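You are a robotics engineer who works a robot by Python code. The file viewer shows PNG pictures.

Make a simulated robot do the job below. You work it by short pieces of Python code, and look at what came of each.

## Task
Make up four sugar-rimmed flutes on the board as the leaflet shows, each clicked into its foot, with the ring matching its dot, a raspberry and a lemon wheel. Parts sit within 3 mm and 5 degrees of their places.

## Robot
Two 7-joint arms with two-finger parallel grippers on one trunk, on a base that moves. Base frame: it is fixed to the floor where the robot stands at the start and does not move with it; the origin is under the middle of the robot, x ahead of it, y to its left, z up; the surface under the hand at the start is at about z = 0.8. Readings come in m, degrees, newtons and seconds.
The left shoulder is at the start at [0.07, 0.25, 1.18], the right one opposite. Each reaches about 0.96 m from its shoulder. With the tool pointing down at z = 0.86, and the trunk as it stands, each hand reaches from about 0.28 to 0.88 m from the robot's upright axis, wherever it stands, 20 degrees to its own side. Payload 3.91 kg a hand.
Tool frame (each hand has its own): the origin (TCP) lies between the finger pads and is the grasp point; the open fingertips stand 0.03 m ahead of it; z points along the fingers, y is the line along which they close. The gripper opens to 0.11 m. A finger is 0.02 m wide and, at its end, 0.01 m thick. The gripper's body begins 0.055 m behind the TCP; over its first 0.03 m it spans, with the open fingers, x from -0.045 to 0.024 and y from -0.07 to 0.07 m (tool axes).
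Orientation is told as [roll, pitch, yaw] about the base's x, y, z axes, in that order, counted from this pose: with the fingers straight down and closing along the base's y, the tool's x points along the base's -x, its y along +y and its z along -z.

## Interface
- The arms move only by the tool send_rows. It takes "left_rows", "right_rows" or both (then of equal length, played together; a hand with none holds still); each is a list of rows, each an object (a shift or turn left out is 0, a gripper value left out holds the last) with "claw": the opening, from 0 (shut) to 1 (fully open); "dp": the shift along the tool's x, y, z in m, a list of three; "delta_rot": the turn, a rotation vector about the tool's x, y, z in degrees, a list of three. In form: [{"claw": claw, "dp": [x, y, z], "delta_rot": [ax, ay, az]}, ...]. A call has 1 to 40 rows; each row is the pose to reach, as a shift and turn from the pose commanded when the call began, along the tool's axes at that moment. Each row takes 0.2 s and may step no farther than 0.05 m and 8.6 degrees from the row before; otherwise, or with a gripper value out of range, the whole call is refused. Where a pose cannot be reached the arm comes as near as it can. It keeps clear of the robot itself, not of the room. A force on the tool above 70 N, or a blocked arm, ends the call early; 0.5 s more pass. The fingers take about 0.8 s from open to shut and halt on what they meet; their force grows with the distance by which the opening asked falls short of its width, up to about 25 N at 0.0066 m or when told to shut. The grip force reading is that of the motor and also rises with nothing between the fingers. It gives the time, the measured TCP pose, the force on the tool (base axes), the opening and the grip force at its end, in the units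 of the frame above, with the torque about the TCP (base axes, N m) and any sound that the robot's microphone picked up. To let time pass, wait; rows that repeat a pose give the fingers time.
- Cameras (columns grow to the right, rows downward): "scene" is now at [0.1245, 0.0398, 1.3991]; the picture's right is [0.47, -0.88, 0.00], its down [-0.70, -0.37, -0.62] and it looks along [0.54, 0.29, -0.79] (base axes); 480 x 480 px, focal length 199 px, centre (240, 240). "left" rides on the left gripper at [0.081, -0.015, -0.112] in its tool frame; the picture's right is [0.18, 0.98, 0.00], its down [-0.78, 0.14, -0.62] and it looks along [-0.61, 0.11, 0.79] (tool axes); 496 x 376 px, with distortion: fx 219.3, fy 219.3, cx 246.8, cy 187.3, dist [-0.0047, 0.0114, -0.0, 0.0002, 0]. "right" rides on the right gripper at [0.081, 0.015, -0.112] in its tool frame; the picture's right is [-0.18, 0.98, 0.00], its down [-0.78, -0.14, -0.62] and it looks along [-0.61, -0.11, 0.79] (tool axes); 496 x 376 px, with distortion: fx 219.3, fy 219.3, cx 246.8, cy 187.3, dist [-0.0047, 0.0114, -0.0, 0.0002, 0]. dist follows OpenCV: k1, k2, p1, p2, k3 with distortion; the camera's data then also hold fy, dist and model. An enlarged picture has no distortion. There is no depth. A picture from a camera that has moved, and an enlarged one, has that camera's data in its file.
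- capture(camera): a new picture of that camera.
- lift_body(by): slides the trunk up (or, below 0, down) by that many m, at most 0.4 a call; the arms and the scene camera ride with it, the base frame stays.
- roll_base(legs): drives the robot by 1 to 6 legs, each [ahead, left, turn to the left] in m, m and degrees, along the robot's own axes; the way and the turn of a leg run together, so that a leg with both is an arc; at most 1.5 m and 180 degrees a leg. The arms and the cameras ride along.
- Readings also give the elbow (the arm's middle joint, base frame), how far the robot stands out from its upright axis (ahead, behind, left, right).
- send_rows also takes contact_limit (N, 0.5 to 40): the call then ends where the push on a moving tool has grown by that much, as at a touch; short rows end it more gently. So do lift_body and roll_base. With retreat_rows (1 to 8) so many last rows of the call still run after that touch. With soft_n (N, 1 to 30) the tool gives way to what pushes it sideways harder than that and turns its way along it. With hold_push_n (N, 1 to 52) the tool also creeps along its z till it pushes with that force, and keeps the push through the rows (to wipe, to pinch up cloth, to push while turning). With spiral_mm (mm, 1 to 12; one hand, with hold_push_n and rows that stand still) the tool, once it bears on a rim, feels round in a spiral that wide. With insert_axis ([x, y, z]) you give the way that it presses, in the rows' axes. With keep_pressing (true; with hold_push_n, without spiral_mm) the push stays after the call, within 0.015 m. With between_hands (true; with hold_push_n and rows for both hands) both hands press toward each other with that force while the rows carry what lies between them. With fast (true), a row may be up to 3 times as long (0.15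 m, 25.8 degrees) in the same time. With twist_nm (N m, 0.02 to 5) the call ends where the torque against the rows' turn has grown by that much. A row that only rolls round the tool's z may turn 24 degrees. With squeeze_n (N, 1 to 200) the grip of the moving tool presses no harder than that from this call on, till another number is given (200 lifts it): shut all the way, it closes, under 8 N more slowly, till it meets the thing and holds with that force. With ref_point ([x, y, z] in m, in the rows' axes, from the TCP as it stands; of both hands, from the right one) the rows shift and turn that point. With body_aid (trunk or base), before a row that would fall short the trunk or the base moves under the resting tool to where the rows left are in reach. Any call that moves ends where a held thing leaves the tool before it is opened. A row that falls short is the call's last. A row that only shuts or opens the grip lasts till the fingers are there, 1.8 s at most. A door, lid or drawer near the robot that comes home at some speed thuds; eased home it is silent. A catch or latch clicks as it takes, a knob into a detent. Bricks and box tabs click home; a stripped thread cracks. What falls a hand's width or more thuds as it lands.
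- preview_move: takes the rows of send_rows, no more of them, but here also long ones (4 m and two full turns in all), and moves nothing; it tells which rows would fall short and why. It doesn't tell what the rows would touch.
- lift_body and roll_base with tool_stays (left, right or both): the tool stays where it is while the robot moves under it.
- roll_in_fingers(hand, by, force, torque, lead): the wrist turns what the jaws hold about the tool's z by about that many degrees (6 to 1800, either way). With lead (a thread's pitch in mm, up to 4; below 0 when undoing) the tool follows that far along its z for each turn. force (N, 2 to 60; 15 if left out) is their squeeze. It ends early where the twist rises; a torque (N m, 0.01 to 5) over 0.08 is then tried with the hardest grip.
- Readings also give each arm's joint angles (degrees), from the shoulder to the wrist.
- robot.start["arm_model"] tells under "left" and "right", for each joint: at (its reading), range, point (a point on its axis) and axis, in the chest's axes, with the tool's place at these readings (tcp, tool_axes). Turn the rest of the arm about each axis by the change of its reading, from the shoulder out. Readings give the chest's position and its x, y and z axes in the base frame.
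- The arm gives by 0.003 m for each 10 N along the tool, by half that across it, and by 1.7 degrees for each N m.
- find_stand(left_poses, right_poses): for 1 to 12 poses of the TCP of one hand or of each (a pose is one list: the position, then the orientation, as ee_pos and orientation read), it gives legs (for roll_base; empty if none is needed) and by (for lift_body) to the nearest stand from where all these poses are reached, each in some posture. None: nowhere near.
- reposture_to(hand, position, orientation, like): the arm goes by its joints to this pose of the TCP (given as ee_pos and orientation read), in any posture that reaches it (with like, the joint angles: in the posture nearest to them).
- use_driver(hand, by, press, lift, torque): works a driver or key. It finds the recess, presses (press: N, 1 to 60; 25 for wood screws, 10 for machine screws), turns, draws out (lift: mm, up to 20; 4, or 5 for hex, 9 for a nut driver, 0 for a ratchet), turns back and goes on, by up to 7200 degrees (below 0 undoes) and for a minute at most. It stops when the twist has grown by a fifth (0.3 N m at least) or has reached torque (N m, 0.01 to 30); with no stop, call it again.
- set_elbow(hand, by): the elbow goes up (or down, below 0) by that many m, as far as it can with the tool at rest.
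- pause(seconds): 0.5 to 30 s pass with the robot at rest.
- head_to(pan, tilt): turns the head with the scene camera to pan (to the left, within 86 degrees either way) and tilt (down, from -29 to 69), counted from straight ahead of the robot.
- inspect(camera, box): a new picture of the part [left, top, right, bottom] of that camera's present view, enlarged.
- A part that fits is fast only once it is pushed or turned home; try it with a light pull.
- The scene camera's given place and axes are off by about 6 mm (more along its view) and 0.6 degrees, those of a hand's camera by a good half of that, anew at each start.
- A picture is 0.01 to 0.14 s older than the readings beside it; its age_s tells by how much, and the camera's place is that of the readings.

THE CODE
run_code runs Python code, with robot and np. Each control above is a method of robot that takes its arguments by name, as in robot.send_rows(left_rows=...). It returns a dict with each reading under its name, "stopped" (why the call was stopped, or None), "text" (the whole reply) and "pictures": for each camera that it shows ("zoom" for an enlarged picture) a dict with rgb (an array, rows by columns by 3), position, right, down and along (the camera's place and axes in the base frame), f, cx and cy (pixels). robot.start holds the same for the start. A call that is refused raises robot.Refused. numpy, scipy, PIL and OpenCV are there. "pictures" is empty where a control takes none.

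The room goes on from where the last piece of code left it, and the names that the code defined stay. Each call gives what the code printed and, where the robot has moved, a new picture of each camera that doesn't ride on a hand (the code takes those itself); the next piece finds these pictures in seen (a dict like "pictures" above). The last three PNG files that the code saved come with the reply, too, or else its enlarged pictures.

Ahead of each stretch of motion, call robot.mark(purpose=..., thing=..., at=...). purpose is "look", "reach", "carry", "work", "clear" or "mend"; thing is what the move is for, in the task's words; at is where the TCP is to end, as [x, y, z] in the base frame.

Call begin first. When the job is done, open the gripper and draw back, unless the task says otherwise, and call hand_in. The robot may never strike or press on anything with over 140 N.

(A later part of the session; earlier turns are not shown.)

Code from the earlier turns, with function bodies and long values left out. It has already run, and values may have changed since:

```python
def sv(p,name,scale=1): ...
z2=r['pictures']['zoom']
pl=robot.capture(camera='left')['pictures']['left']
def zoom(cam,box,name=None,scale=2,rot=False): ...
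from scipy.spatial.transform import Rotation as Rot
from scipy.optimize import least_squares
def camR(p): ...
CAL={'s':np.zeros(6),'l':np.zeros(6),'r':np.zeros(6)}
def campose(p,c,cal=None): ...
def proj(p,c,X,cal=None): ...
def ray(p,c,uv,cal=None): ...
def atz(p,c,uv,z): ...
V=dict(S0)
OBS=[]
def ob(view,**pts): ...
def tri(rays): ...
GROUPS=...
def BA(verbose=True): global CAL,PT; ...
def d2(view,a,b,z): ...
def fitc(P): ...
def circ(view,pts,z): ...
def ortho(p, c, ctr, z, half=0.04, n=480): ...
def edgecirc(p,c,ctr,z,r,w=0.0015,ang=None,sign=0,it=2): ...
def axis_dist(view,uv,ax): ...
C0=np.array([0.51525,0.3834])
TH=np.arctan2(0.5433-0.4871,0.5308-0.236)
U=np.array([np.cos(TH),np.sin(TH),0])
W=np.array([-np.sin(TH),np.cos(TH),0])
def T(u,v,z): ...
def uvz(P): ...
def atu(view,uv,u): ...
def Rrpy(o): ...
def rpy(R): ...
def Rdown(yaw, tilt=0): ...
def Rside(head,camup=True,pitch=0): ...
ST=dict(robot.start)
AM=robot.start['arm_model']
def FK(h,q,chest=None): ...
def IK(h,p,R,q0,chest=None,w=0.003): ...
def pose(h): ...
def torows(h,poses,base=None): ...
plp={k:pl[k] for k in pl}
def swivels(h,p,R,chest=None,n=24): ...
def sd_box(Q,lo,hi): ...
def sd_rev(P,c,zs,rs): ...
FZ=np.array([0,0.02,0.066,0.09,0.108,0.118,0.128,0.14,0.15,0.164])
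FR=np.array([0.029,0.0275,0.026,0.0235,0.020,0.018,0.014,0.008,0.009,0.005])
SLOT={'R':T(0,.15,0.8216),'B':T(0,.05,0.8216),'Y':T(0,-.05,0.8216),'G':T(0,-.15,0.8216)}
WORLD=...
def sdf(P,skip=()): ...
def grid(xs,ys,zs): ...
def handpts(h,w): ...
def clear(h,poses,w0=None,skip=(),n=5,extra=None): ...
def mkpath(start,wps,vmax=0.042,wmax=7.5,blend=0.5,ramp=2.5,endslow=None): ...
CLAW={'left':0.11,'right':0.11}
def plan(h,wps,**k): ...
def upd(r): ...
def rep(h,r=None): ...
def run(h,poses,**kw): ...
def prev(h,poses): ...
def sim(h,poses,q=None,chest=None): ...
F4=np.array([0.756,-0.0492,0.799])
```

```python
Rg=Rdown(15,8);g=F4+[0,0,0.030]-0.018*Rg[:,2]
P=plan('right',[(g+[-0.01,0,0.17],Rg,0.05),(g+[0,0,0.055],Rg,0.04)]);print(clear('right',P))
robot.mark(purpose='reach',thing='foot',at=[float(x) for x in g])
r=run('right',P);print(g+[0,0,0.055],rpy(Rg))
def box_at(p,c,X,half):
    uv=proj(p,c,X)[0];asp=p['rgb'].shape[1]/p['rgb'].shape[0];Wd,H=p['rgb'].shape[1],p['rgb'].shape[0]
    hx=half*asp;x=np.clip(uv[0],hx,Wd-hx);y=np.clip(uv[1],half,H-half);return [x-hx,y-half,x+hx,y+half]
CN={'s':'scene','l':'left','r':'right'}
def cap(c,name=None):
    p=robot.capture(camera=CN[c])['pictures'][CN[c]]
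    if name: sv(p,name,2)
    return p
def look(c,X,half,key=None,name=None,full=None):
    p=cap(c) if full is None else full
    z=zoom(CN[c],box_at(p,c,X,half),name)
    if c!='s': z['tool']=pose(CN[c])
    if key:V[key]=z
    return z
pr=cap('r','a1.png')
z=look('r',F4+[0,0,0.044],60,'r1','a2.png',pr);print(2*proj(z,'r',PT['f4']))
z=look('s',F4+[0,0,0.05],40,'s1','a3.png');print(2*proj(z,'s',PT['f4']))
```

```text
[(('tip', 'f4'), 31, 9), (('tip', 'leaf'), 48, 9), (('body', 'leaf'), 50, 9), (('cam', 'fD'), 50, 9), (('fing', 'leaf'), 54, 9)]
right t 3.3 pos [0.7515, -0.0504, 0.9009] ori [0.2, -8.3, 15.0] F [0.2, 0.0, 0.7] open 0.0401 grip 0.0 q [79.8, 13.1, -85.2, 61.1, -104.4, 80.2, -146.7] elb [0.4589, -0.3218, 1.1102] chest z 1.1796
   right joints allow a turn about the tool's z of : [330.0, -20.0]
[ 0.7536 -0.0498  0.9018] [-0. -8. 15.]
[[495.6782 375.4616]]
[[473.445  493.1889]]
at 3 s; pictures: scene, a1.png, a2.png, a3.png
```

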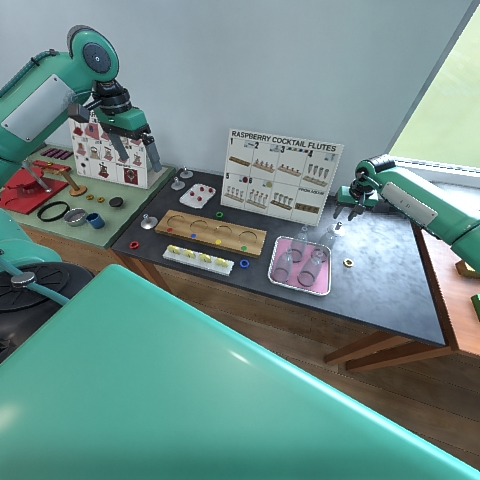

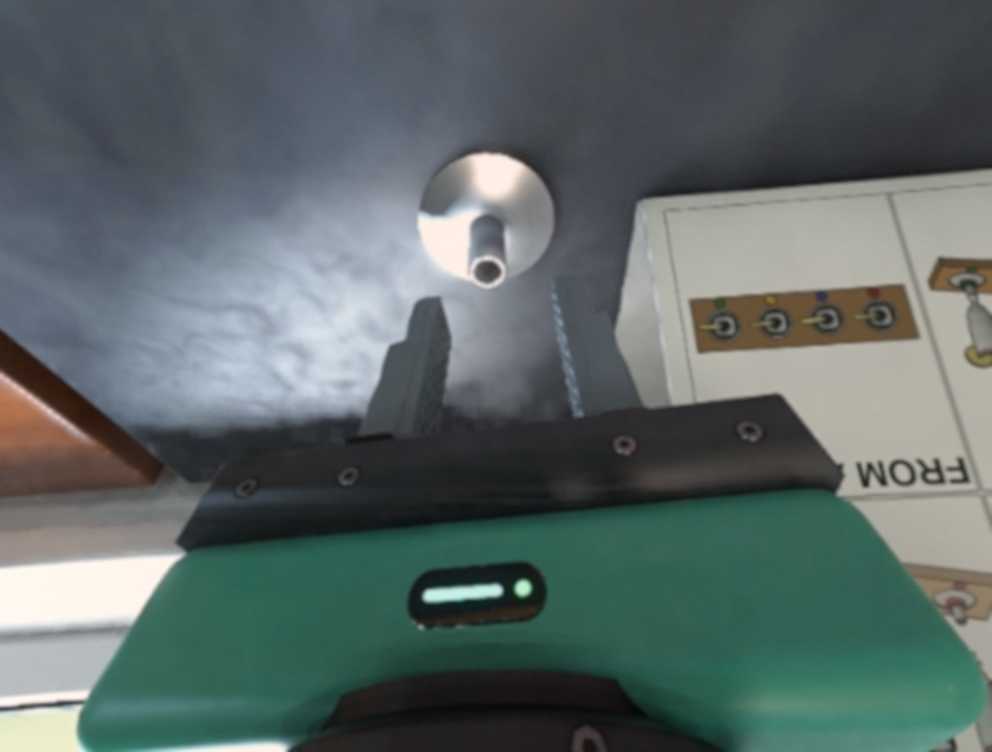

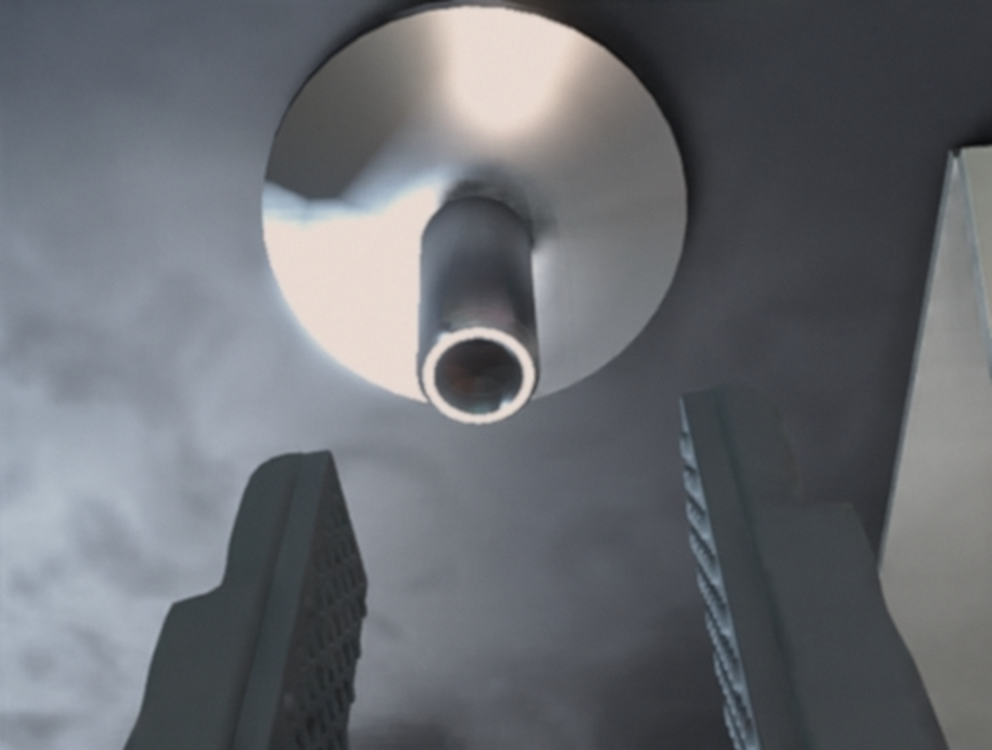

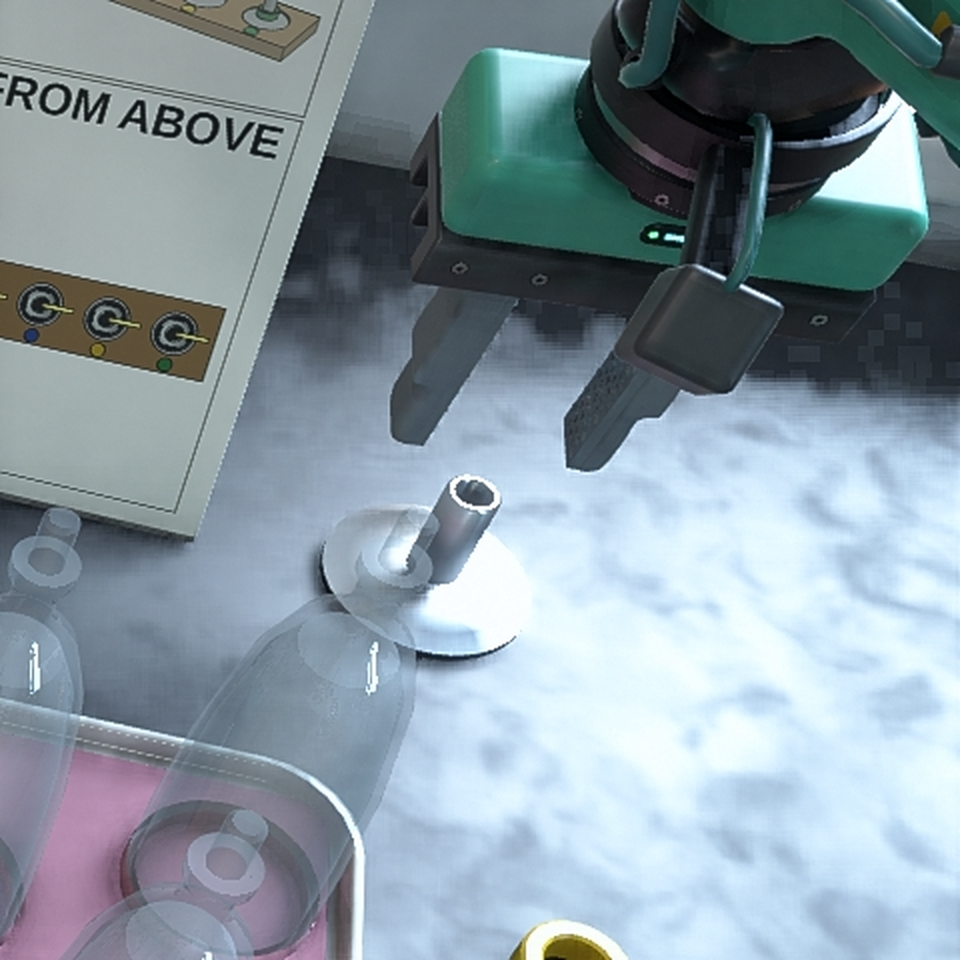

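```python
V['rS']=zoom('right',[110,130,390,342],'a1.png');V['rS']['tool']=pose('right')
V['lS']=zoom('left',[110,100,420,335],'a2.png');V['lS']['tool']=pose('left')
V['r2']=zoom('right',[300,70,496,218],'a3.png');V['r2']['tool']=pose('right')
p,R=pose('right');w=ST['right_opening']
tips=[p+R@np.array([sx*0.01,sy*w/2,0.03]) for sy in(-1,1) for sx in (-1,1)]
print(2*proj(V['r1'],'r',tips),2*proj(V['s1'],'s',tips))
```

```text
[[358.6952 594.3393]
 [318.8648 454.9886]
 [674.7799 548.6945]
 [658.1823 401.8306]] [[576.0159 415.9843]
 [578.5843 468.1829]
 [439.9702 395.5619]
 [440.7353 447.0814]]
at 3 s; pictures: a1.png, a2.png, a3.png
```

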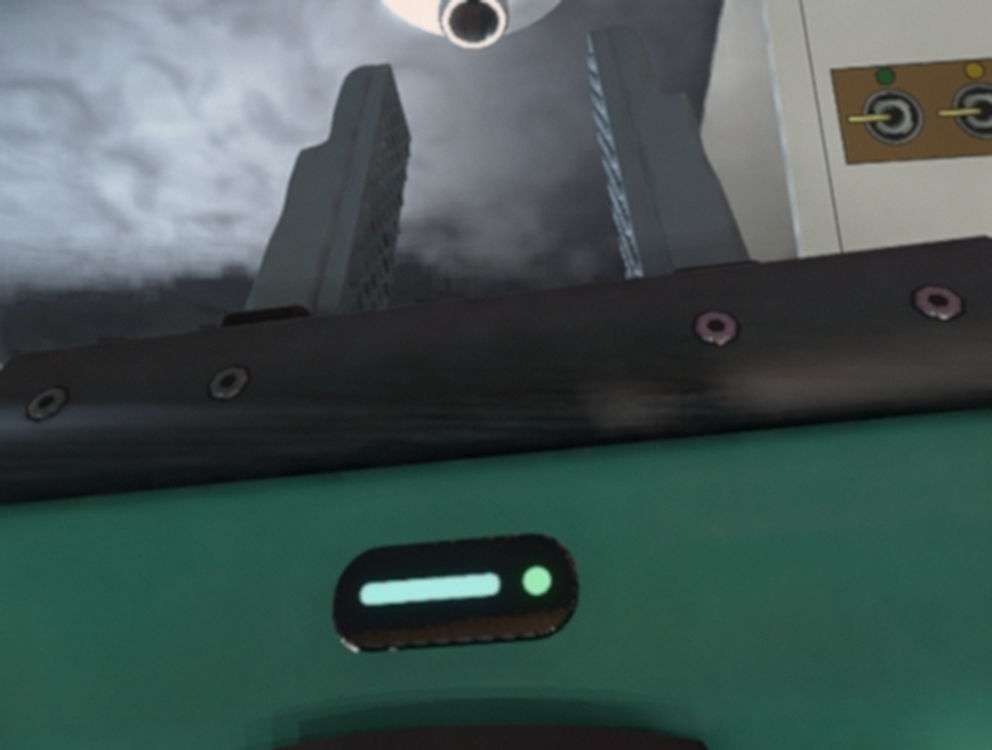

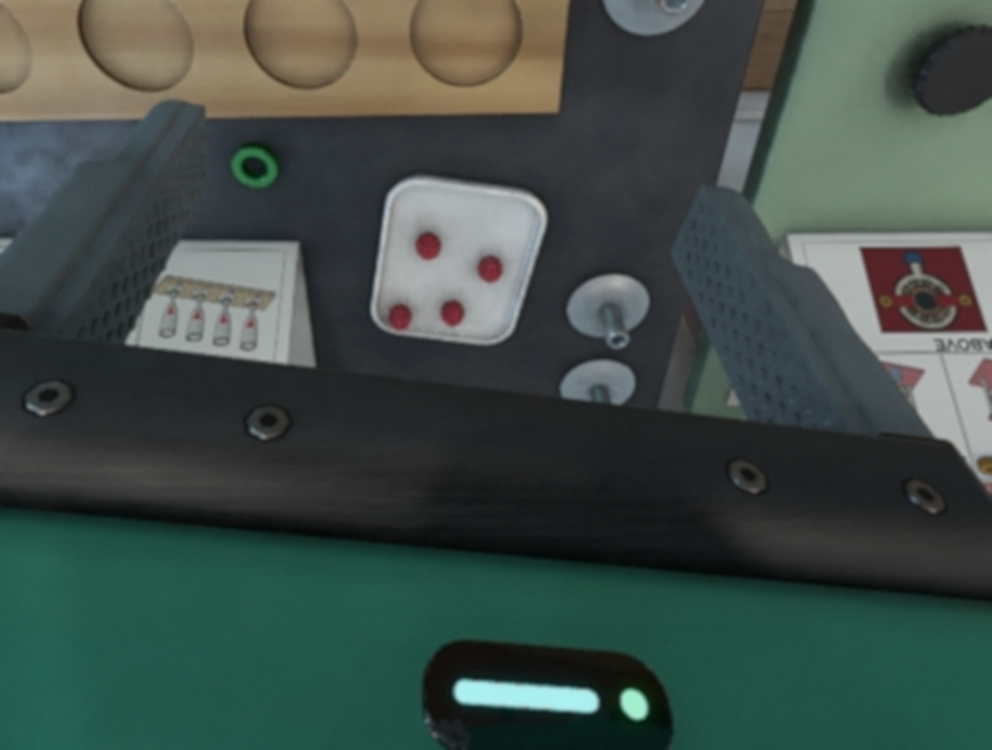

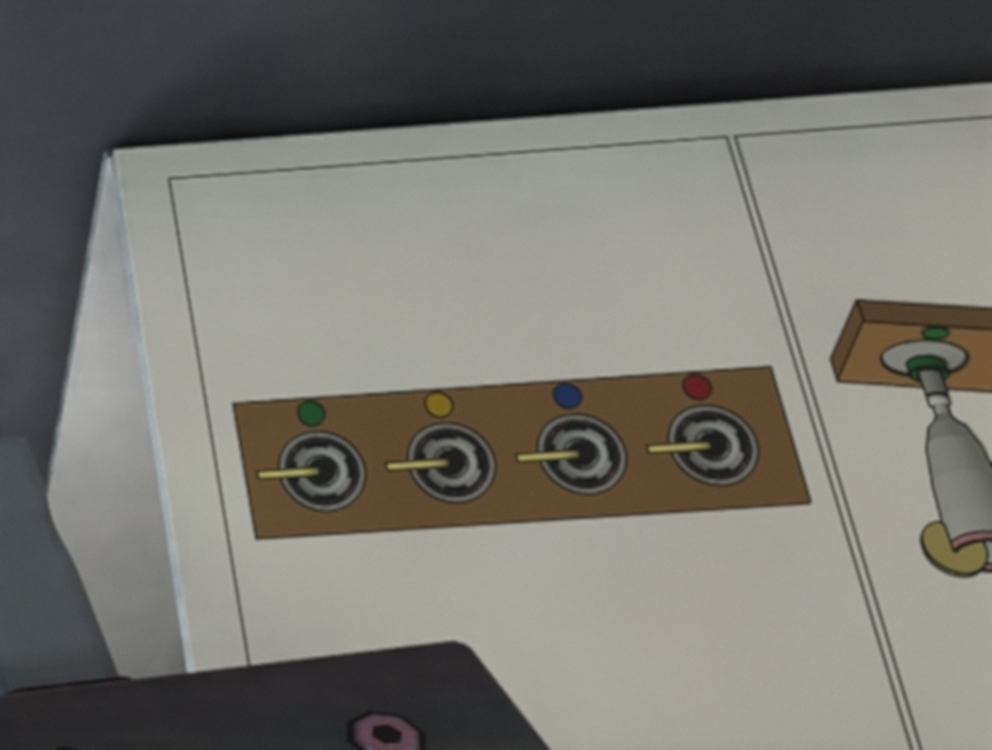

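```python
def pose0(h): return np.array(robot.start[h+'_ee_pos'],float),Rrpy(robot.start[h+'_orientation'])
for p,c,ps in((V['rA'],'r',pose0('right')),(V['r1'],'r',pose('right')),(V['lA'],'l',pose0('left'))):
    print(ps[1].T@(p['position']-ps[0]),(ps[1].T@camR(p)).T.ravel())
TOBS=[]
def tob(view,ps,w=None,**pts):
    for k,uv in pts.items():TOBS.append((view,ps,w,k,np.array(uv)/2.))
# s1..s4 screws from +y to -y ; tips: tPp = (+x,+y), tMp = (-x,+y), tPm, tMm
tob('sH1',pose0('right'),s1=(151,722),s2=(259,750),s3=(537,825),s4=(654,858))
tob('sH2',pose0('left'),0.11,s1=(400,504),s2=(460,521),s3=(609,565),s4=(672,584),tPp=(582,818),tMp=(648,794))
tob('sH3',pose0('right'),0.11,tPm=(586,733),tPp=(79,569))
tob('s1',pose('right'),0.04,s1=(459,268),s2=(539,280),s4=(819,319),tPm=(566,467),tPp=(424,445))
tob('rS',pose('right'),s1=(938,302),s2=(716,327),s3=(229,382),s4=(47,403))
tob('lS',pose0('left'),s1=(924,495),s2=(747,476),s3=(267,422),s4=(48,397))
tob('r1',pose('right'),0.04,tPm=(329,451),tPp=(681,397),tMm=(368,585))
tob('rB',pose0('right'),0.11,tPm=(323,459),tMm=(384,603))
tob('lD',pose0('left'),0.11,tPm=(826,453))
tob('lC',pose0('left'),0.11,tMp=(927,399))
ob('r1',f4=(478,375));ob('r2',lBR=(113,151),lc=(169,179),lg=(311,412),lr=(697,387))
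ob('s1',f4=(474.5,493),lc=(179,512),lg=(164,365));ob('rB',lc=(872,540),lg=(958,671));ob('sE',lc=(306,235),lg=(295,88),lr=(96,44))
TP=np.array([0.024,-0.063,0.048,0.028,0.01,0.03,0.0])
def toolpt(k,w,tp):
    if k[0]=='s': return np.array([tp[0],{'1':tp[2],'2':tp[3],'3':-tp[3],'4':-tp[2]}[k[1]],tp[1]])
    return np.array([tp[4]*(1 if k[1]=='P' else -1),(w/2+tp[6])*(1 if k[2]=='p' else -1),tp[5]])
def BA(show=()):
    global CAL,PT,TP
    names=sorted({k for _,k,_ in OBS}); names=[n for n in names if len({tuple(np.round(V[v]['position'],2)) for v,k,_ in OBS if k==n})>1]
    X0=np.array([tri([ray(V[v],v[0],uv) for v,k,uv in OBS if k==n]) for n in names])
    obs=[(v,names.index(k),uv) for v,k,uv in OBS if k in names]
    views=sorted({v for v,_,_ in obs}|{t[0] for t in TOBS});vi={v:i for i,v in enumerate(views)}
    VR=np.array([camR(V[v]) for v in views]);VP=np.array([V[v]['position'] for v in views]);VC=np.array(['slr'.index(v[0]) for v in views])
    VF=np.array([[V[v]['f'],V[v]['cx'],V[v]['cy']] for v in views])
    iv=np.array([vi[o[0]] for o in obs]+[vi[t[0]] for t in TOBS]);ip=np.array([o[1] for o in obs]);UV=np.array([o[2] for o in obs]+[t[4] for t in TOBS])
    sg=np.array([0.0002]*len(obs)+[0.0002 if t[3][0]=='s' else 0.0004 for t in TOBS])
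    def res(x):
        cal=x[:18].reshape(3,6);tp=x[18:25];X=x[25:].reshape(-1,3)
        t=VP+np.einsum('nij,nj->ni',VR,cal[VC,:3]);R=VR@Rot.from_rotvec(cal[:,3:]).as_matrix()[VC]
        XX=np.vstack([X[ip]]+[ps[0]+ps[1]@toolpt(k,w,tp) for _,ps,w,k,_ in TOBS])
        Y=np.einsum('ni,nij->nj',XX-t[iv],R[iv]);F=VF[iv]
        e=(F[:,:1]*Y[:,:2]/Y[:,2:]+F[:,1:]-UV)/np.hypot(0.6,F[:,0]*sg/Y[:,2])[:,None];o=list(e.ravel())
        for g in GROUPS:
            zz=np.array([X[names.index(n),2] for n in g if n in names]); o+=list((zz-zz.mean())/0.0002)
        o+=list(x[0:3]/np.array([.003,.003,.005]))+list(x[3:6]/np.radians(.35))
        for j in (6,12): o+=list(x[j:j+3]/np.array([.0017,.0017,.003]))+list(x[j+3:j+6]/np.radians(.2))
        o+=[(tp[4]-.01)/.001,(tp[5]-.03)/.001,tp[6]/.0007]
        return np.array(o)
    s=least_squares(res,np.r_[CAL['s'],CAL['l'],CAL['r'],TP,X0.ravel()],loss='soft_l1',f_scale=2,x_scale=1e-3)
    x=s.x;CAL={'s':x[0:6],'l':x[6:12],'r':x[12:18]};TP=x[18:25];PT=dict(zip(names,x[25:].reshape(-1,3)))
    sd=np.sqrt(np.diag(np.linalg.inv(s.jac.T@s.jac)));lab=[(o[0],names[o[1]]) for o in obs]+[(t[0],t[3]) for t in TOBS]
    r=s.fun[:2*len(lab)].reshape(-1,2)
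    print('rms',np.sqrt((r**2).mean()).round(2),[(lab[i],r[i].round(1)) for i in range(len(lab)) if np.abs(r[i]).max()>2.5],'TP',TP)
    for j,c in enumerate('slr'): print(c,(CAL[c][:3]*1000).round(1),np.degrees(CAL[c][3:]).round(2),'sd',(sd[6*j:6*j+3]*1000).round(1),np.degrees(sd[6*j+3:6*j+6]).round(2))
    for i,n in enumerate(names):
        if n in show:print(n,PT[n],(sd[25+3*i:28+3*i]*1000).round(1))
BA(('f4','f1','dG','dR','rY','cB'))
```

```text
[ 0.0799  0.0166 -0.1103] [-0.1785  0.9839 -0.004  -0.7742 -0.143  -0.6166 -0.6073 -0.107   0.7873]
[ 0.0816  0.0149 -0.112 ] [-0.1778  0.9841  0.0012 -0.7769 -0.1397 -0.614  -0.604  -0.1101  0.7893]
[ 0.0805 -0.0148 -0.1103] [ 0.178   0.984   0.0008 -0.7743  0.1406 -0.617  -0.6072  0.1092  0.787 ]
rms 1.08 [(('sD', 'cB'), array([-3.3, -0.5])), (('rA', 'cB'), array([-2.7,  0.6])), (('sH2', 'tPp'), array([6.7, 3.2])), (('r1', 'tPm'), array([ 2.6, -0.2])), (('rB', 'tPm'), array([-6.7, -1.7])), (('rB', 'tMm'), array([-5.6, -0.3]))] TP [ 0.023  -0.0624  0.0459  0.0252  0.0098  0.0307  0.0005]
s [ 3.7 -1.2 -4. ] [-0.05 -0.5   0.26] sd [0.6 0.8 0.9] [0.06 0.04 0.03]
l [-3.7 -0.4  2.6] [0.32 0.08 0.4 ] sd [0.2 0.6 0.8] [0.07 0.06 0.05]
r [-1.8  1.3 -2.6] [-0.32 -0.33 -0.47] sd [0.2 0.6 0.8] [0.05 0.04 0.06]
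cB [ 0.4902 -0.0078  0.9528] [0.4 0.5 1.1]
dG [0.4964 0.2236 0.8207] [0.6 0.4 1.1]
dR [0.4398 0.5191 0.8207] [0.6 0.6 1.1]
f1 [0.4421 0.6378 0.8417] [0.6 0.7 1.1]
f4 [ 0.758  -0.0539  0.8416] [0.7 0.3 1.1]
rY [ 0.6199 -0.1221  0.8076] [0.6 0.4 1.1]
at 3 s; pictures: none, as the robot has not moved
```

```python
for k in ('left_ee_pos','left_orientation','robot x, y, heading','chest position','chest axes'):print(k,robot.start[k],ST[k])
for v in('lA','lS','sA','s1','r1','rS'):print(v,V[v]['position'],V[v]['right'],V[v]['down'],V[v]['along'])
print(robot.start['pictures']['scene']['position'])
ps=pose('left');p=V['lS'];print(ps[1].T@(p['position']-ps[0]),(ps[1].T@camR(p)).T.ravel())
r=robot.capture(camera='right');print({k:v for k,v in r.items() if k!='pictures'})
```

```text
left_ee_pos [0.4305, 0.5033, 1.1395] [0.4305, 0.5034, 1.1398]
left_orientation [0.0, 0.1, 0.0] [-0.1, 0.1, 0.0]
robot x, y, heading [-0.002, -0.0018, -0.1] [-0.002, -0.0018, -0.1]
chest position [0.0047, 0.0028, 1.1791] [0.005, 0.0025, 1.1796]
chest axes [[1.0, 0.0, -0.0035], [0.0, 1.0, -0.0019], [0.0035, 0.0019, 1.0]] [[1.0, 0.0, -0.0037], [0.0, 1.0, -0.0017], [0.0037, 0.0017, 1.0]]
lA [0.3502 0.4885 1.2499] [-0.178   0.984  -0.0005] [0.7754 0.1406 0.6156] [ 0.6058  0.1092 -0.788 ]
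lS [0.3503 0.4887 1.2503] [-0.178   0.984  -0.0013] [0.776  0.1412 0.6146] [ 0.605   0.1084 -0.7888]
sA [0.1245 0.0398 1.3991] [ 0.4696 -0.8829  0.0001] [-0.6961 -0.3703 -0.6151] [ 0.5431  0.2888 -0.7884]
s1 [0.1248 0.0394 1.3996] [ 0.4696 -0.8829 -0.0003] [-0.6962 -0.3701 -0.6151] [ 0.5429  0.289  -0.7885]
r1 [ 0.6541 -0.0615  1.    ] [-0.085   0.996   0.0279] [0.6937 0.0391 0.7192] [ 0.7153  0.0805 -0.6942]
rS [ 0.6541 -0.0615  1.    ] [-0.085   0.996   0.0279] [0.6937 0.0391 0.7192] [ 0.7153  0.0805 -0.6942]
[0.1245 0.0398 1.3991]
[ 0.0804 -0.0149 -0.1103] [ 0.178   0.984  -0.0001 -0.775   0.1401 -0.6162 -0.6064  0.1098  0.7876]
{'stopped': None, 'text': 'taken', 'taken': ''}
at 3 s; pictures: none, as the robot has not moved
```

```python
def mount(c):
    s=1 if c=='r' else -1
    r=np.array([-.178*s,.984,0]);r/=np.linalg.norm(r);a=np.array([-.6058,-.1096*s,.788]);a-=r*(a@r);a/=np.linalg.norm(a)
    return np.array([.081,.015*s,-.112]),np.array([r,np.cross(a,r),a]).T
def ctool(p,c):
    t,M=mount(c);R=camR(p)@M.T;return np.array(p['position'])-R@t,R
TOBS_read=list(TOBS)
m={'sH1':('rA','r'),'sH3':('rA','r'),'sH2':('lA','l'),'s1':('r1','r')}
def conv(t,scene_too):
    v=t[0]
    if v[0]=='s':
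        return (v,ctool(V[m[v][0]],m[v][1]))+t[2:] if scene_too else t
    return (v,ctool(V[v],v[0]))+t[2:]
for st in (False,True):
    TOBS=[conv(t,st) for t in TOBS_read if not(t[0]=='sH2' and t[3]=='tPp')];print('scene uses camera-derived tool:',st);BA(('f4','f1','dG','dR','rY','cB'))
```

```text
scene uses camera-derived tool: False
rms 0.81 [(('sD', 'cB'), array([-3.5, -0.5])), (('rA', 'cB'), array([-2.9,  0.6])), (('sH1', 's4'), array([ 2.9, -0.6]))] TP [ 0.0231 -0.0627  0.0459  0.0252  0.0097  0.0308  0.0008]
s [ 3.4 -1.8 -4.4] [-0.11 -0.49  0.27] sd [0.6 0.8 0.9] [0.06 0.04 0.03]
l [-3.4 -0.6  3.5] [0.37 0.04 0.4 ] sd [0.2 0.6 0.8] [0.07 0.06 0.05]
r [-1.9  0.7 -3. ] [-0.36 -0.32 -0.45] sd [0.2 0.6 0.8] [0.05 0.04 0.06]
cB [ 0.4897 -0.0077  0.9534] [0.4 0.5 1.1]
dG [0.4963 0.2238 0.8204] [0.6 0.4 1.1]
dR [0.4398 0.5192 0.8205] [0.6 0.6 1.1]
f1 [0.4419 0.6375 0.842 ] [0.6 0.7 1.2]
f4 [ 0.7574 -0.054   0.8419] [0.7 0.3 1.2]
rY [ 0.6196 -0.1223  0.8074] [0.6 0.4 1.1]
scene uses camera-derived tool: True
rms 0.58 [] TP [ 0.0231 -0.0623  0.0458  0.0252  0.0097  0.031   0.0007]
s [-0.  -1.5 -2.2] [-0.08 -0.22  0.34] sd [0.5 0.9 0.9] [0.06 0.04 0.03]
l [-3.2 -0.8  4.2] [ 0.3  -0.13  0.46] sd [0.2 0.6 0.8] [0.07 0.06 0.05]
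r [-1.8  0.6 -2.6] [-0.33 -0.36 -0.37] sd [0.2 0.6 0.8] [0.05 0.04 0.06]
cB [ 0.4896 -0.0071  0.9528] [0.4 0.3 1.1]
dG [0.4961 0.2237 0.8209] [0.6 0.4 1.1]
dR [0.4406 0.5183 0.8209] [0.6 0.5 1.1]
f1 [0.4433 0.6367 0.8412] [0.6 0.7 1.1]
f4 [ 0.7576 -0.0541  0.8412] [0.7 0.2 1.1]
rY [ 0.6188 -0.1217  0.808 ] [0.6 0.4 1.1]
at 3 s; pictures: none, as the robot has not moved
```

```python
def pose(h):
    c=h[0];return ctool(cap(c),c)
def rep(h,r=None):
    p,R=pose(h)
    print(h,'t',ST['time_s'],'true',p,rpy(R).round(2),'read',ST[h+'_ee_pos'],'F',ST[h+'_wrist_force'],'open',ST[h+'_opening'],'grip',ST[h+'_grip_force'],'q',ST[h+'_joint angles'],'elb',ST[h+'_elbow'],'chest z',ST['chest position'][2])
    if r is not None:
        if r['stopped']:print('STOPPED',r['stopped'])
        known=set(robot.start.keys())
        for k,v in r.items():
            if k not in known:print('  ',k,':',v)
def refresh():
    global C0,TH,U,W,SLOT,ZB
    D=np.array([PT[k] for k in('dR','dB','dY','dG')]);w=D[0]-D[3];TH=np.arctan2(-w[0],w[1]);ZB=D[:,2].mean()
    U=np.array([np.cos(TH),np.sin(TH),0]);W=np.array([-np.sin(TH),np.cos(TH),0]);C0=(D.mean(0)+0.0486*U)[:2]
    SLOT={k:T(0,v,ZB) for k,v in zip('RBYG',(.15,.05,-.05,-.15))};print(C0,np.degrees(TH),ZB,np.linalg.norm(w))
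refresh()
for k,(vw,pts) in dict(R=('sA',0),B=('sC',0),Y=('sB',0),G=('sB',0)).items(): print(k,SLOT[k],edgecirc(V[vw],'s',SLOT[k],ZB,0.0342,w=0.0015))
for k,n in(('fB','cB'),('fC','cC'),('fD','cD')):WORLD[k]=('inv',PT[n][:2]+[0.0007,0])
WORLD['fA']=('inv',atz(V['sD'],'s',(160.5,194),PT['cB'][2])[:2]+[0.0007,0])
ZT=0.798
F4=np.r_[PT['f4'][:2],ZT];WORLD['f4']=('foot',F4)
g=F4+[0,0,0.030]-0.018*Rg[:,2]
P=plan('right',[(g,Rg,0.036)],vmax=0.025);P.append((g,Rg,0.0));print(len(P),clear('right',P[:-1]))
r=run('right',P);print(g)
z=look('r',F4+[0,0,0.02],70,'r3','a1.png');print(2*proj(z,'r',PT['f4']))
```

```text
[0.5161 0.3799] 10.682030104659335 0.8209300300483269 0.2997762176033665
R [0.4883 0.5273 0.8209] (array([0.4879, 0.5269]), np.float64(0.03421583699962087), np.float64(0.00017239164130067924), 90)
B [0.5069 0.4291 0.8209] (array([0.5065, 0.4288]), np.float64(0.03422059718436535), np.float64(0.00013632022804054204), 90)
Y [0.5254 0.3308 0.8209] (array([0.525 , 0.3307]), np.float64(0.03425382136523741), np.float64(0.000132045823888121), 89)
G [0.5439 0.2325 0.8209] (array([0.5435, 0.2325]), np.float64(0.034255903708230284), np.float64(0.0001510582094340193), 90)
6 [(('tip', 'f4'), 9, 2), (('fing', 'f4'), 10, 4), (('tip', 'table'), 16, 4), (('body', 'leaf'), 21, 4), (('cam', 'fD'), 29, 4)]
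right t 5.2 true [ 0.7575 -0.0536  0.8474] [ 0.1  -7.88 14.95] read [0.7564, -0.0544, 0.8479] F [-0.6, 0.1, -0.1] open 0.0164 grip 25.4 q [76.3, 11.2, -86.7, 56.1, -105.6, 76.0, -149.1] elb [0.456, -0.3086, 1.089] chest z 1.1796
   right joints allow a turn about the tool's z of : [340.0, -20.0]
[ 0.7551 -0.0547  0.8458]
[[500.1151 488.4581]]
at 5 s; pictures: scene, a1.png
```

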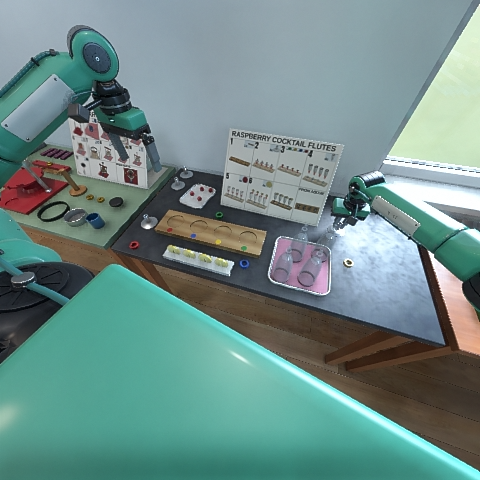

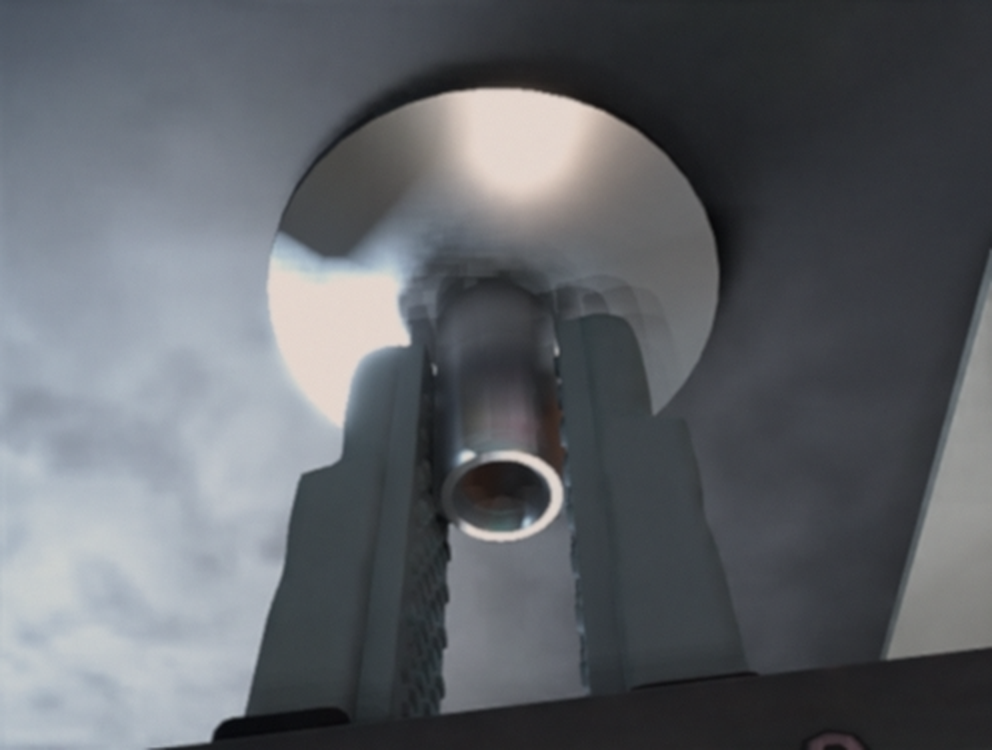

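```python
zt=PT['f4'][2]
for v in('r1','r3'):
    c=atz(V[v],'r',np.array({'r1':(478,375),'r3':(503,496)}[v])/2,zt);print(v,c)
    for dz in(0.001,0.002,0.003,0.004):print(dz,edgecirc(V[v],'r',c,ZT+dz,0.0331,ang=np.arange(80,310,4)))
CMD={'right':pose('right'),'left':pose('left')}
def blendpose(a,b,al): return a[0]+al*(b[0]-a[0]),a[1]@Rot.from_rotvec(al*Rot.from_matrix(a[1].T@b[1]).as_rotvec()).as_matrix()
def plan(h,wps,**k):
    p,R=CMD[h];return mkpath((p,R,CLAW[h]),wps,**k)
def run(h,poses,alpha=0.3,**kw):
    rows=torows(h,poses,CMD[h]);r=robot.send_rows(**{h+'_rows':rows},**kw);upd(r)
    cs=[c for _,_,c in poses if c is not None]
    if cs:CLAW[h]=cs[-1]
    t=pose(h);tg=poses[-1][:2]
    print('err mm',((t[0]-tg[0])*1000).round(1),'deg',np.degrees(Rot.from_matrix(t[1]@tg[1].T).as_rotvec()).round(2))
    CMD[h]=t if r['stopped'] else blendpose(tg,t,alpha)
    rep(h,r);return r
def prev(h,poses): return robot.preview_move(**{h+'_rows':torows(h,poses[:40],CMD[h])})['text']
def Rz(a): return Rot.from_euler('z',a,degrees=True).as_matrix()
def discpts(c,R,r,dz): 
    a=np.linspace(0,2*np.pi,13)[:-1];return np.vstack([c+np.c_[r*np.cos(a),r*np.sin(a),np.full(12,d)]@R for d in dz])
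p,R=pose('right');fb=np.r_[atz(V['r3'],'r',(251.5,248),zt)[:2],ZT]
inh=R.T@(fb-p);Rgr=R.copy();print('in hand',inh)
del WORLD['f4']
Rp=Rz(10)@Rgr;hov=SLOT['G']+[0,0,0.012]-Rp@inh
P=plan('right',[(p+[0,0,0.10],R,None),(np.array([0.715,0.12,0.97]),Rz(5)@R,None),(hov+[0.01,0,0.07],Rp,None),(hov,Rp,None)])
print(len(P),clear('right',P,extra=discpts(inh,R,0.033,[0])),sim('right',P)[0][-1].round(),prev('right',P))
```

```text
r1 [ 0.7574 -0.0542  0.8412]
0.001 (array([ 0.7582, -0.0543]), np.float64(0.03345654328255228), np.float64(0.00010394836610205299), 51)
0.002 (array([ 0.7577, -0.0543]), np.float64(0.033293136809250425), np.float64(0.00010481981766386824), 51)
0.003 (array([ 0.7572, -0.0544]), np.float64(0.0331218752199246), np.float64(0.00010726476446448968), 51)
0.004 (array([ 0.7567, -0.0544]), np.float64(0.032962762165661345), np.float64(0.00010467364452360992), 51)
r3 [ 0.7588 -0.0536  0.8412]
0.001 (array([ 0.7596, -0.0538]), np.float64(0.033711970477182114), np.float64(0.00017237936404123426), 58)
0.002 (array([ 0.7589, -0.0539]), np.float64(0.033485718330804576), np.float64(0.00016444488678330713), 58)
0.003 (array([ 0.7582, -0.054 ]), np.float64(0.03326288019523856), np.float64(0.0001547380234705019), 58)
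0.004 (array([ 0.7576, -0.0541]), np.float64(0.033036569829459246), np.float64(0.00015230352746806587), 58)
in hand [ 0.0055 -0.0004  0.0491]
14 [(('held', 'board'), 11, 13), (('held', 'table'), 13, 0), (('held', 'leaf'), 22, 3), (('body', 'leaf'), 26, 0), (('tip', 'board'), 30, 13)] [  77.  -13.  -91.   69. -109.   83. -123.] every row is in reach
at 5 s; pictures: scene
```

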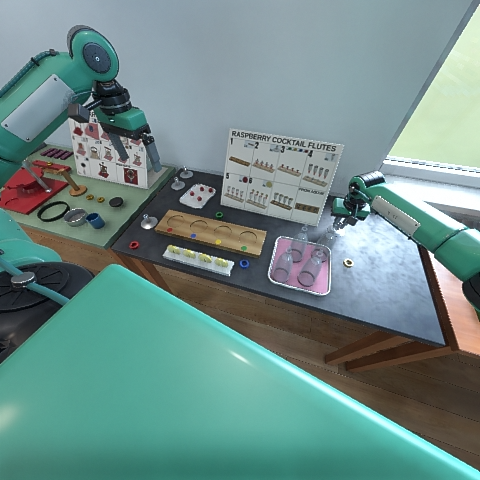

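```python
def armclear(h,Q,chest=None,rad=0.055):
    best=(9,)
    for i,q in enumerate(Q):
        _,_,Pj,_=FK(h,q,chest);pts=np.vstack([Pj[3]+(Pj[5]-Pj[3])*t for t in np.linspace(0,1,14)]+[Pj[1]+(Pj[3]-Pj[1])*t for t in np.linspace(.3,1,8)])
        for k,d in sdf(pts).items():
            if d.min()-rad<best[0]:best=(round(d.min()-rad,3),k,i)
    return best
P=plan('right',[(p+[-0.005,0,0.11],R,None),(np.array([0.69,0.13,0.98]),Rz(5)@R,None),(hov+[0.01,0,0.07],Rp,None),(hov,Rp,None)])
print(len(P),clear('right',P,extra=discpts(inh,R,0.033,[0])),armclear('right',sim('right',P)[0]))
robot.mark(purpose='carry',thing='foot to the green place on the board',at=[float(x) for x in hov-[0,0,0.017]])
r=run('right',P)
pr=cap('r','a1.png')
z=look('r',SLOT['G']+[0,0,0.02],70,'r4','a2.png',pr)
z=look('s',SLOT['G']+[0,0,0.02],40,'s4','a3.png')
```

```text
14 [(('held', 'board'), 11, 13), (('held', 'table'), 13, 0), (('body', 'leaf'), 27, 0), (('tip', 'board'), 30, 13), (('tip', 'table'), 31, 0)] (np.float64(0.061), 'fA', 13)
err mm [ 0.2  0.1 -2.8] deg [-0.23 -0.1  -0.15]
right t 8.4 true [0.5428 0.2324 0.8796] [-0.15 -7.87 24.83] read [0.5422, 0.2333, 0.8794] F [-0.5, 0.1, -0.5] open 0.0164 grip 25.3 q [77.3, -12.4, -91.2, 69.6, -109.1, 82.9, -121.8] elb [0.4497, -0.1441, 1.0933] chest z 1.179
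   right joints allow a turn about the tool's z of : [260.0, -50.0]
at 8 s; pictures: scene, a1.png, a2.png, a3.png
```

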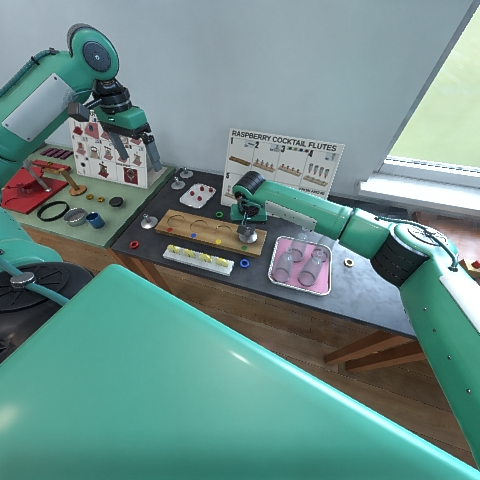

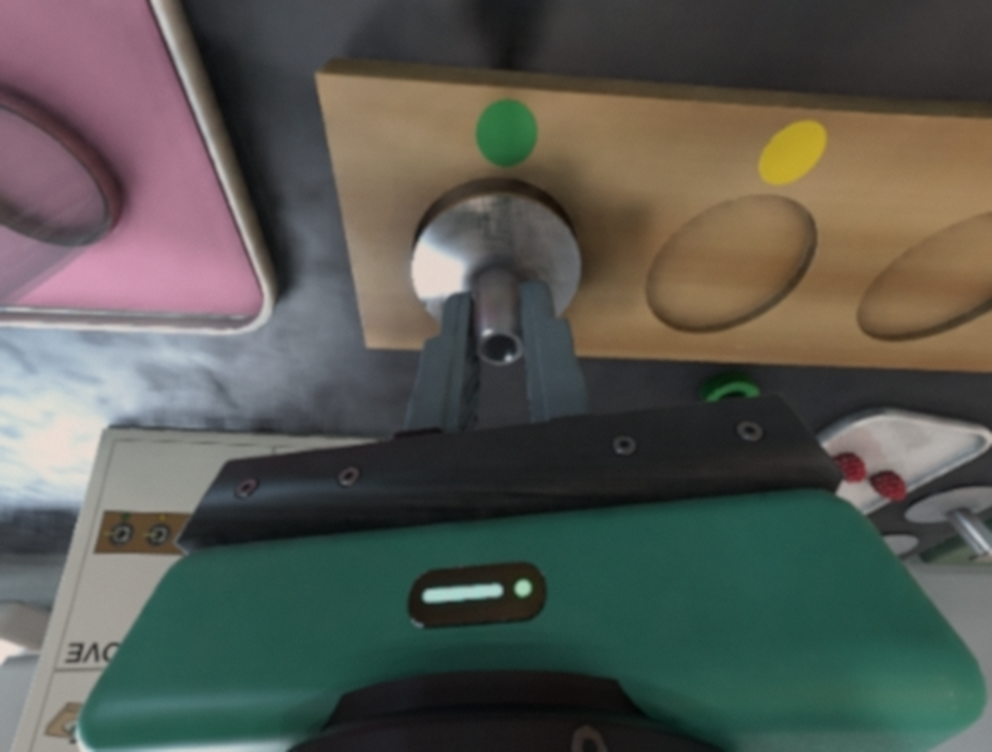

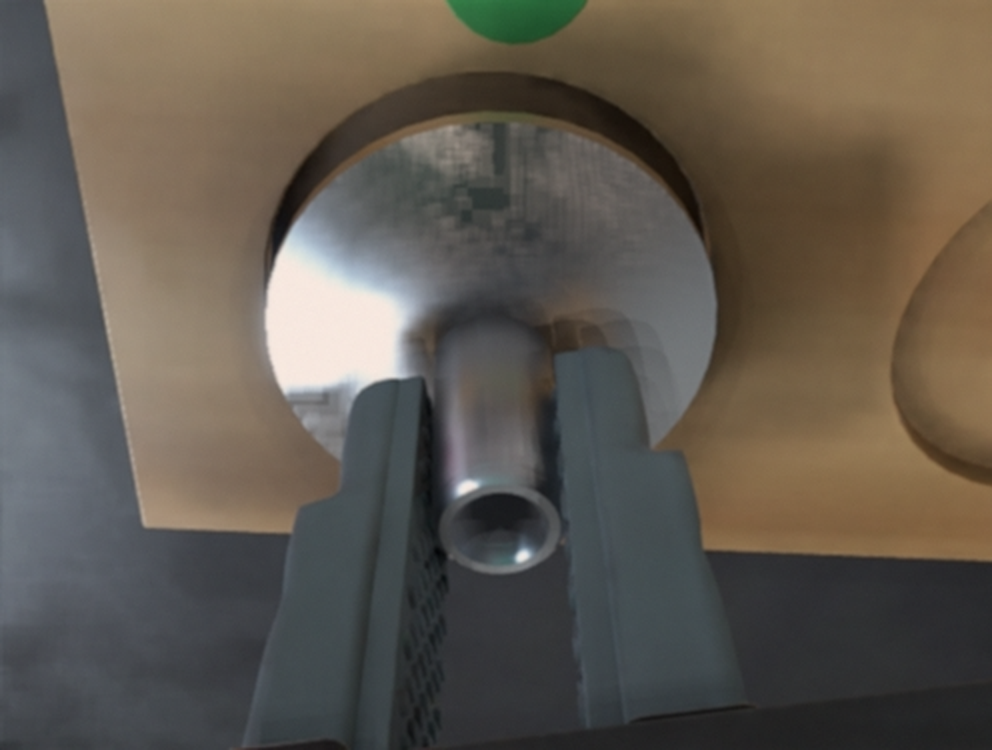

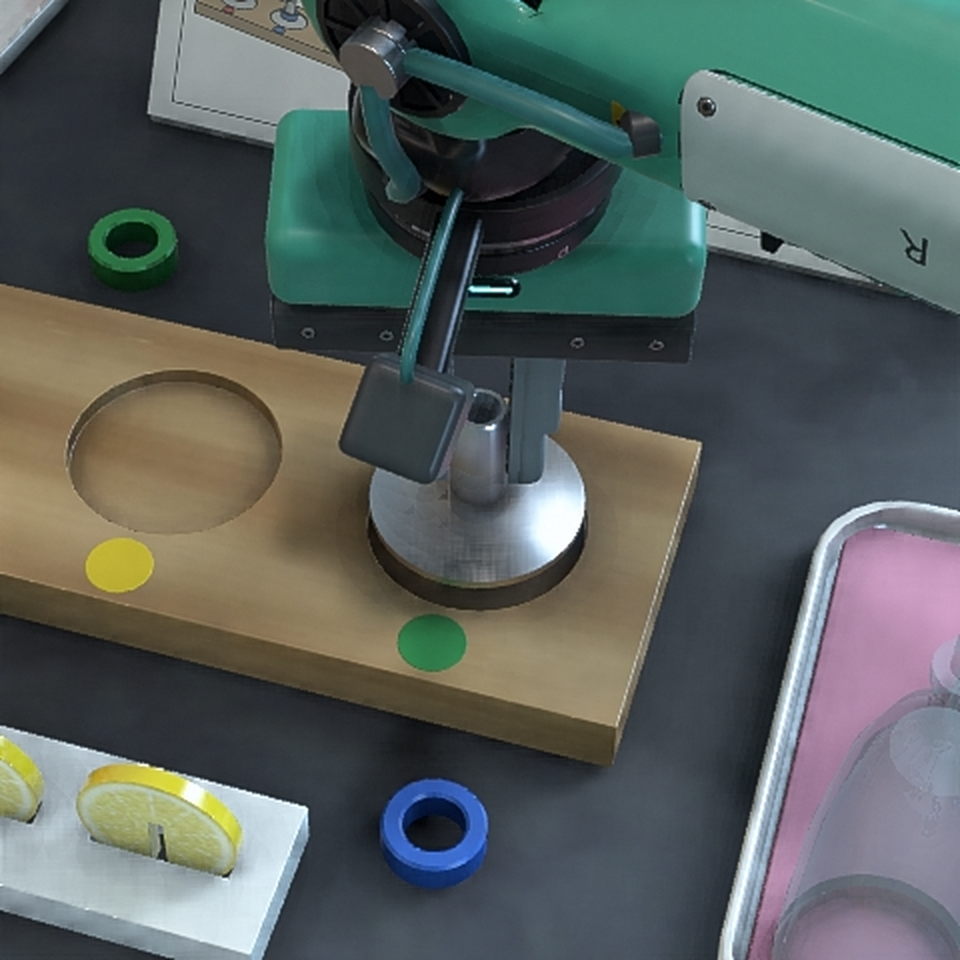

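```python
def addcirc(v,name,r,z=None,w=0.003,ang=None,X=None):
    X=PT[name] if X is None else X;z=X[2] if z is None else z
    c,rr,sd,n=edgecirc(V[v],v[0],X,z,r,w=w,ang=ang,it=3);print(v,name,c,round(rr,4),round(sd*1000,2),n,'d',((c-X[:2])*1000).round(1))
    if sd<0.0004 and abs(rr-r)<0.001: OBS.append((v,name,proj(V[v],v[0],np.r_[c,z])[0]))
    return c
V['r5']=zoom('right',[140,15,430,235]);
addcirc('r5','dG',0.0102);addcirc('r5','dY',0.0102);addcirc('s4','dG',0.0102);addcirc('s4','dY',0.0102)
ob('r4',bFR=(143,526));ob('s4',bFR=(701,442),bNR=(615,728))
tob('s4',pose('right'),s1=(308,332),s2=(386,335),s3=(577,342),s4=(656,344))
BA(('f4','dG','dY','dR'));refresh()
for v in('r4','s4'):
    print(v,'recess',edgecirc(V[v],v[0],SLOT['G'],ZB,0.0342,w=0.002,ang=np.arange(125,290,3)))
p,R=pose('right');fb=p+R@inh;print('foot',fb,SLOT['G'])
zt=fb[2]+0.0432
print(atz(V['r4'],'r',(250,264),zt),atz(V['s4'],'s',(241.5,204),zt),tri([ray(V['r4'],'r',(250,264)),ray(V['s4'],'s',(241.5,204))]))
for v in('r4','s4'):
    print(v,'disc',edgecirc(V[v],v[0],fb,fb[2]+0.002,0.0332,w=0.001,ang=np.arange(100,320,3)))
```

```text
r5 dG [0.4959 0.2229] 0.0104 0.0 90 d [-0.3 -0.8]
r5 dY [0.4773 0.3212] 0.0104 0.06 90 d [-0.4 -0.5]
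s4 dG [0.4961 0.224 ] 0.0105 0.13 88 d [-0.1  0.3]
s4 dY [0.4777 0.3221] 0.0104 0.11 89 d [0.  0.4]
rms 0.64 [(('s1', 'lc'), array([-2.5,  0. ]))] TP [ 0.0223 -0.0613  0.0458  0.0252  0.0097  0.0313  0.0005]
s [ 1.  -1.6 -1. ] [-0.11 -0.27  0.3 ] sd [0.4 0.9 0.9] [0.05 0.03 0.02]
l [-3.3 -0.8  5.4] [ 0.38 -0.17  0.41] sd [0.2 0.7 0.8] [0.06 0.05 0.04]
r [-1.7  0.4 -1.4] [-0.32 -0.34 -0.44] sd [0.1 0.7 0.8] [0.05 0.04 0.05]
dG [0.4964 0.2233 0.8204] [0.4 0.3 1. ]
dR [0.4406 0.5177 0.8204] [0.5 0.5 1. ]
dY [0.4778 0.3213 0.8204] [0.4 0.3 1. ]
f4 [ 0.7581 -0.0539  0.8403] [0.6 0.2 1.1]
[0.5163 0.3795] 10.718522603632561 0.8203646726956678 0.2996330558735646
r4 recess (array([0.5436, 0.2317]), np.float64(0.03388627758857508), np.float64(0.00035567100367927407), 51)
s4 recess (array([0.5436, 0.2323]), np.float64(0.03412056086846067), np.float64(0.00012671290620032617), 55)
foot [0.5442 0.2324 0.8301] [0.5442 0.2321 0.8204]
[0.5439 0.2325 0.8733] [0.5444 0.2321 0.8733] [0.5479 0.2337 0.8689]
r4 disc (array([0.5434, 0.2319]), np.float64(0.033164289416079455), np.float64(0.0003050324569991655), 71)
s4 disc (array([0.5443, 0.2328]), np.float64(0.03302243790088477), np.float64(0.00018446905027600223), 74)
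at 8 s; pictures: 077_zoom.png
```

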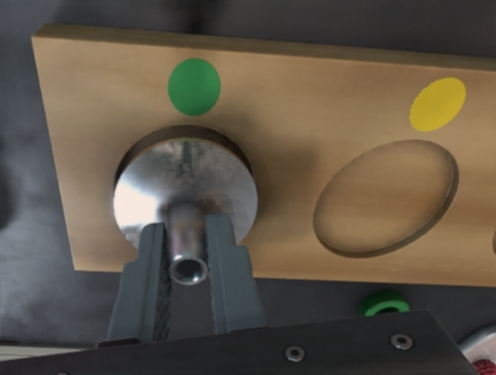

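```python
def refresh():
    global C0,TH,U,W,SLOT,ZB
    D=np.array([PT[k] for k in('dR','dB','dY','dG')]);w=D[0]-D[3];TH=np.arctan2(-w[0],w[1]);ZB=D[:,2].mean()
    U=np.array([np.cos(TH),np.sin(TH),0]);W=np.array([-np.sin(TH),np.cos(TH),0]);C0=(D.mean(0)+0.0482*U)[:2]
    SLOT={k:T(0,v,ZB) for k,v in zip('RBYG',(.15,.05,-.05,-.15))};print(C0,np.degrees(TH),ZB,np.linalg.norm(w))
refresh()
def lin(h,d,n,claw=None):
    p,R=CMD[h];return [(p+np.array(d)*(i+1)/n,R,claw) for i in range(n)]
print(CMD['right'][0],pose('right')[0])
r=run('right',lin('right',[-0.0003,-0.0002,-0.020],5),contact_limit=4)
p,R=pose('right');print('foot bottom',p+R@inh,'ZB',ZB)
z=look('s',SLOT['G']+[0,0,0.02],30,'s5','a1.png');z=look('r',SLOT['G'],70,'r6','a2.png')
```

```text
[0.5159 0.3794] 10.718522603632561 0.8203646726956678 0.2996330558735646
[0.5427 0.2323 0.8815] [0.5428 0.2324 0.8796]
err mm [ 0.  -0.6  4.5] deg [-0.05  0.02 -0.16]
right t 10.1 true [0.5424 0.2315 0.866 ] [-0.01 -7.84 24.76] read [0.5414, 0.2327, 0.8666] F [-0.5, 0.2, -1.2] open 0.0164 grip 24.6 q [76.3, -12.4, -92.2, 69.1, -109.7, 81.7, -121.8] elb [0.4457, -0.1437, 1.0873] chest z 1.1789
STOPPED stopped in row 5 (right hand): the force on the tool changed by as much as was asked; the commanded pose now lies on the row's line, as far along as the tool got
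   right joints allow a turn about the tool's z of : [250.0, -50.0]
   stopped in row 5 (right hand) : the force on the tool changed by as much as was asked; the commanded pose now lies on the row's line, as far along as the tool got
foot bottom [0.5437 0.2316 0.8166] ZB 0.8203646726956678
at 10 s; pictures: scene, a1.png, a2.png
```

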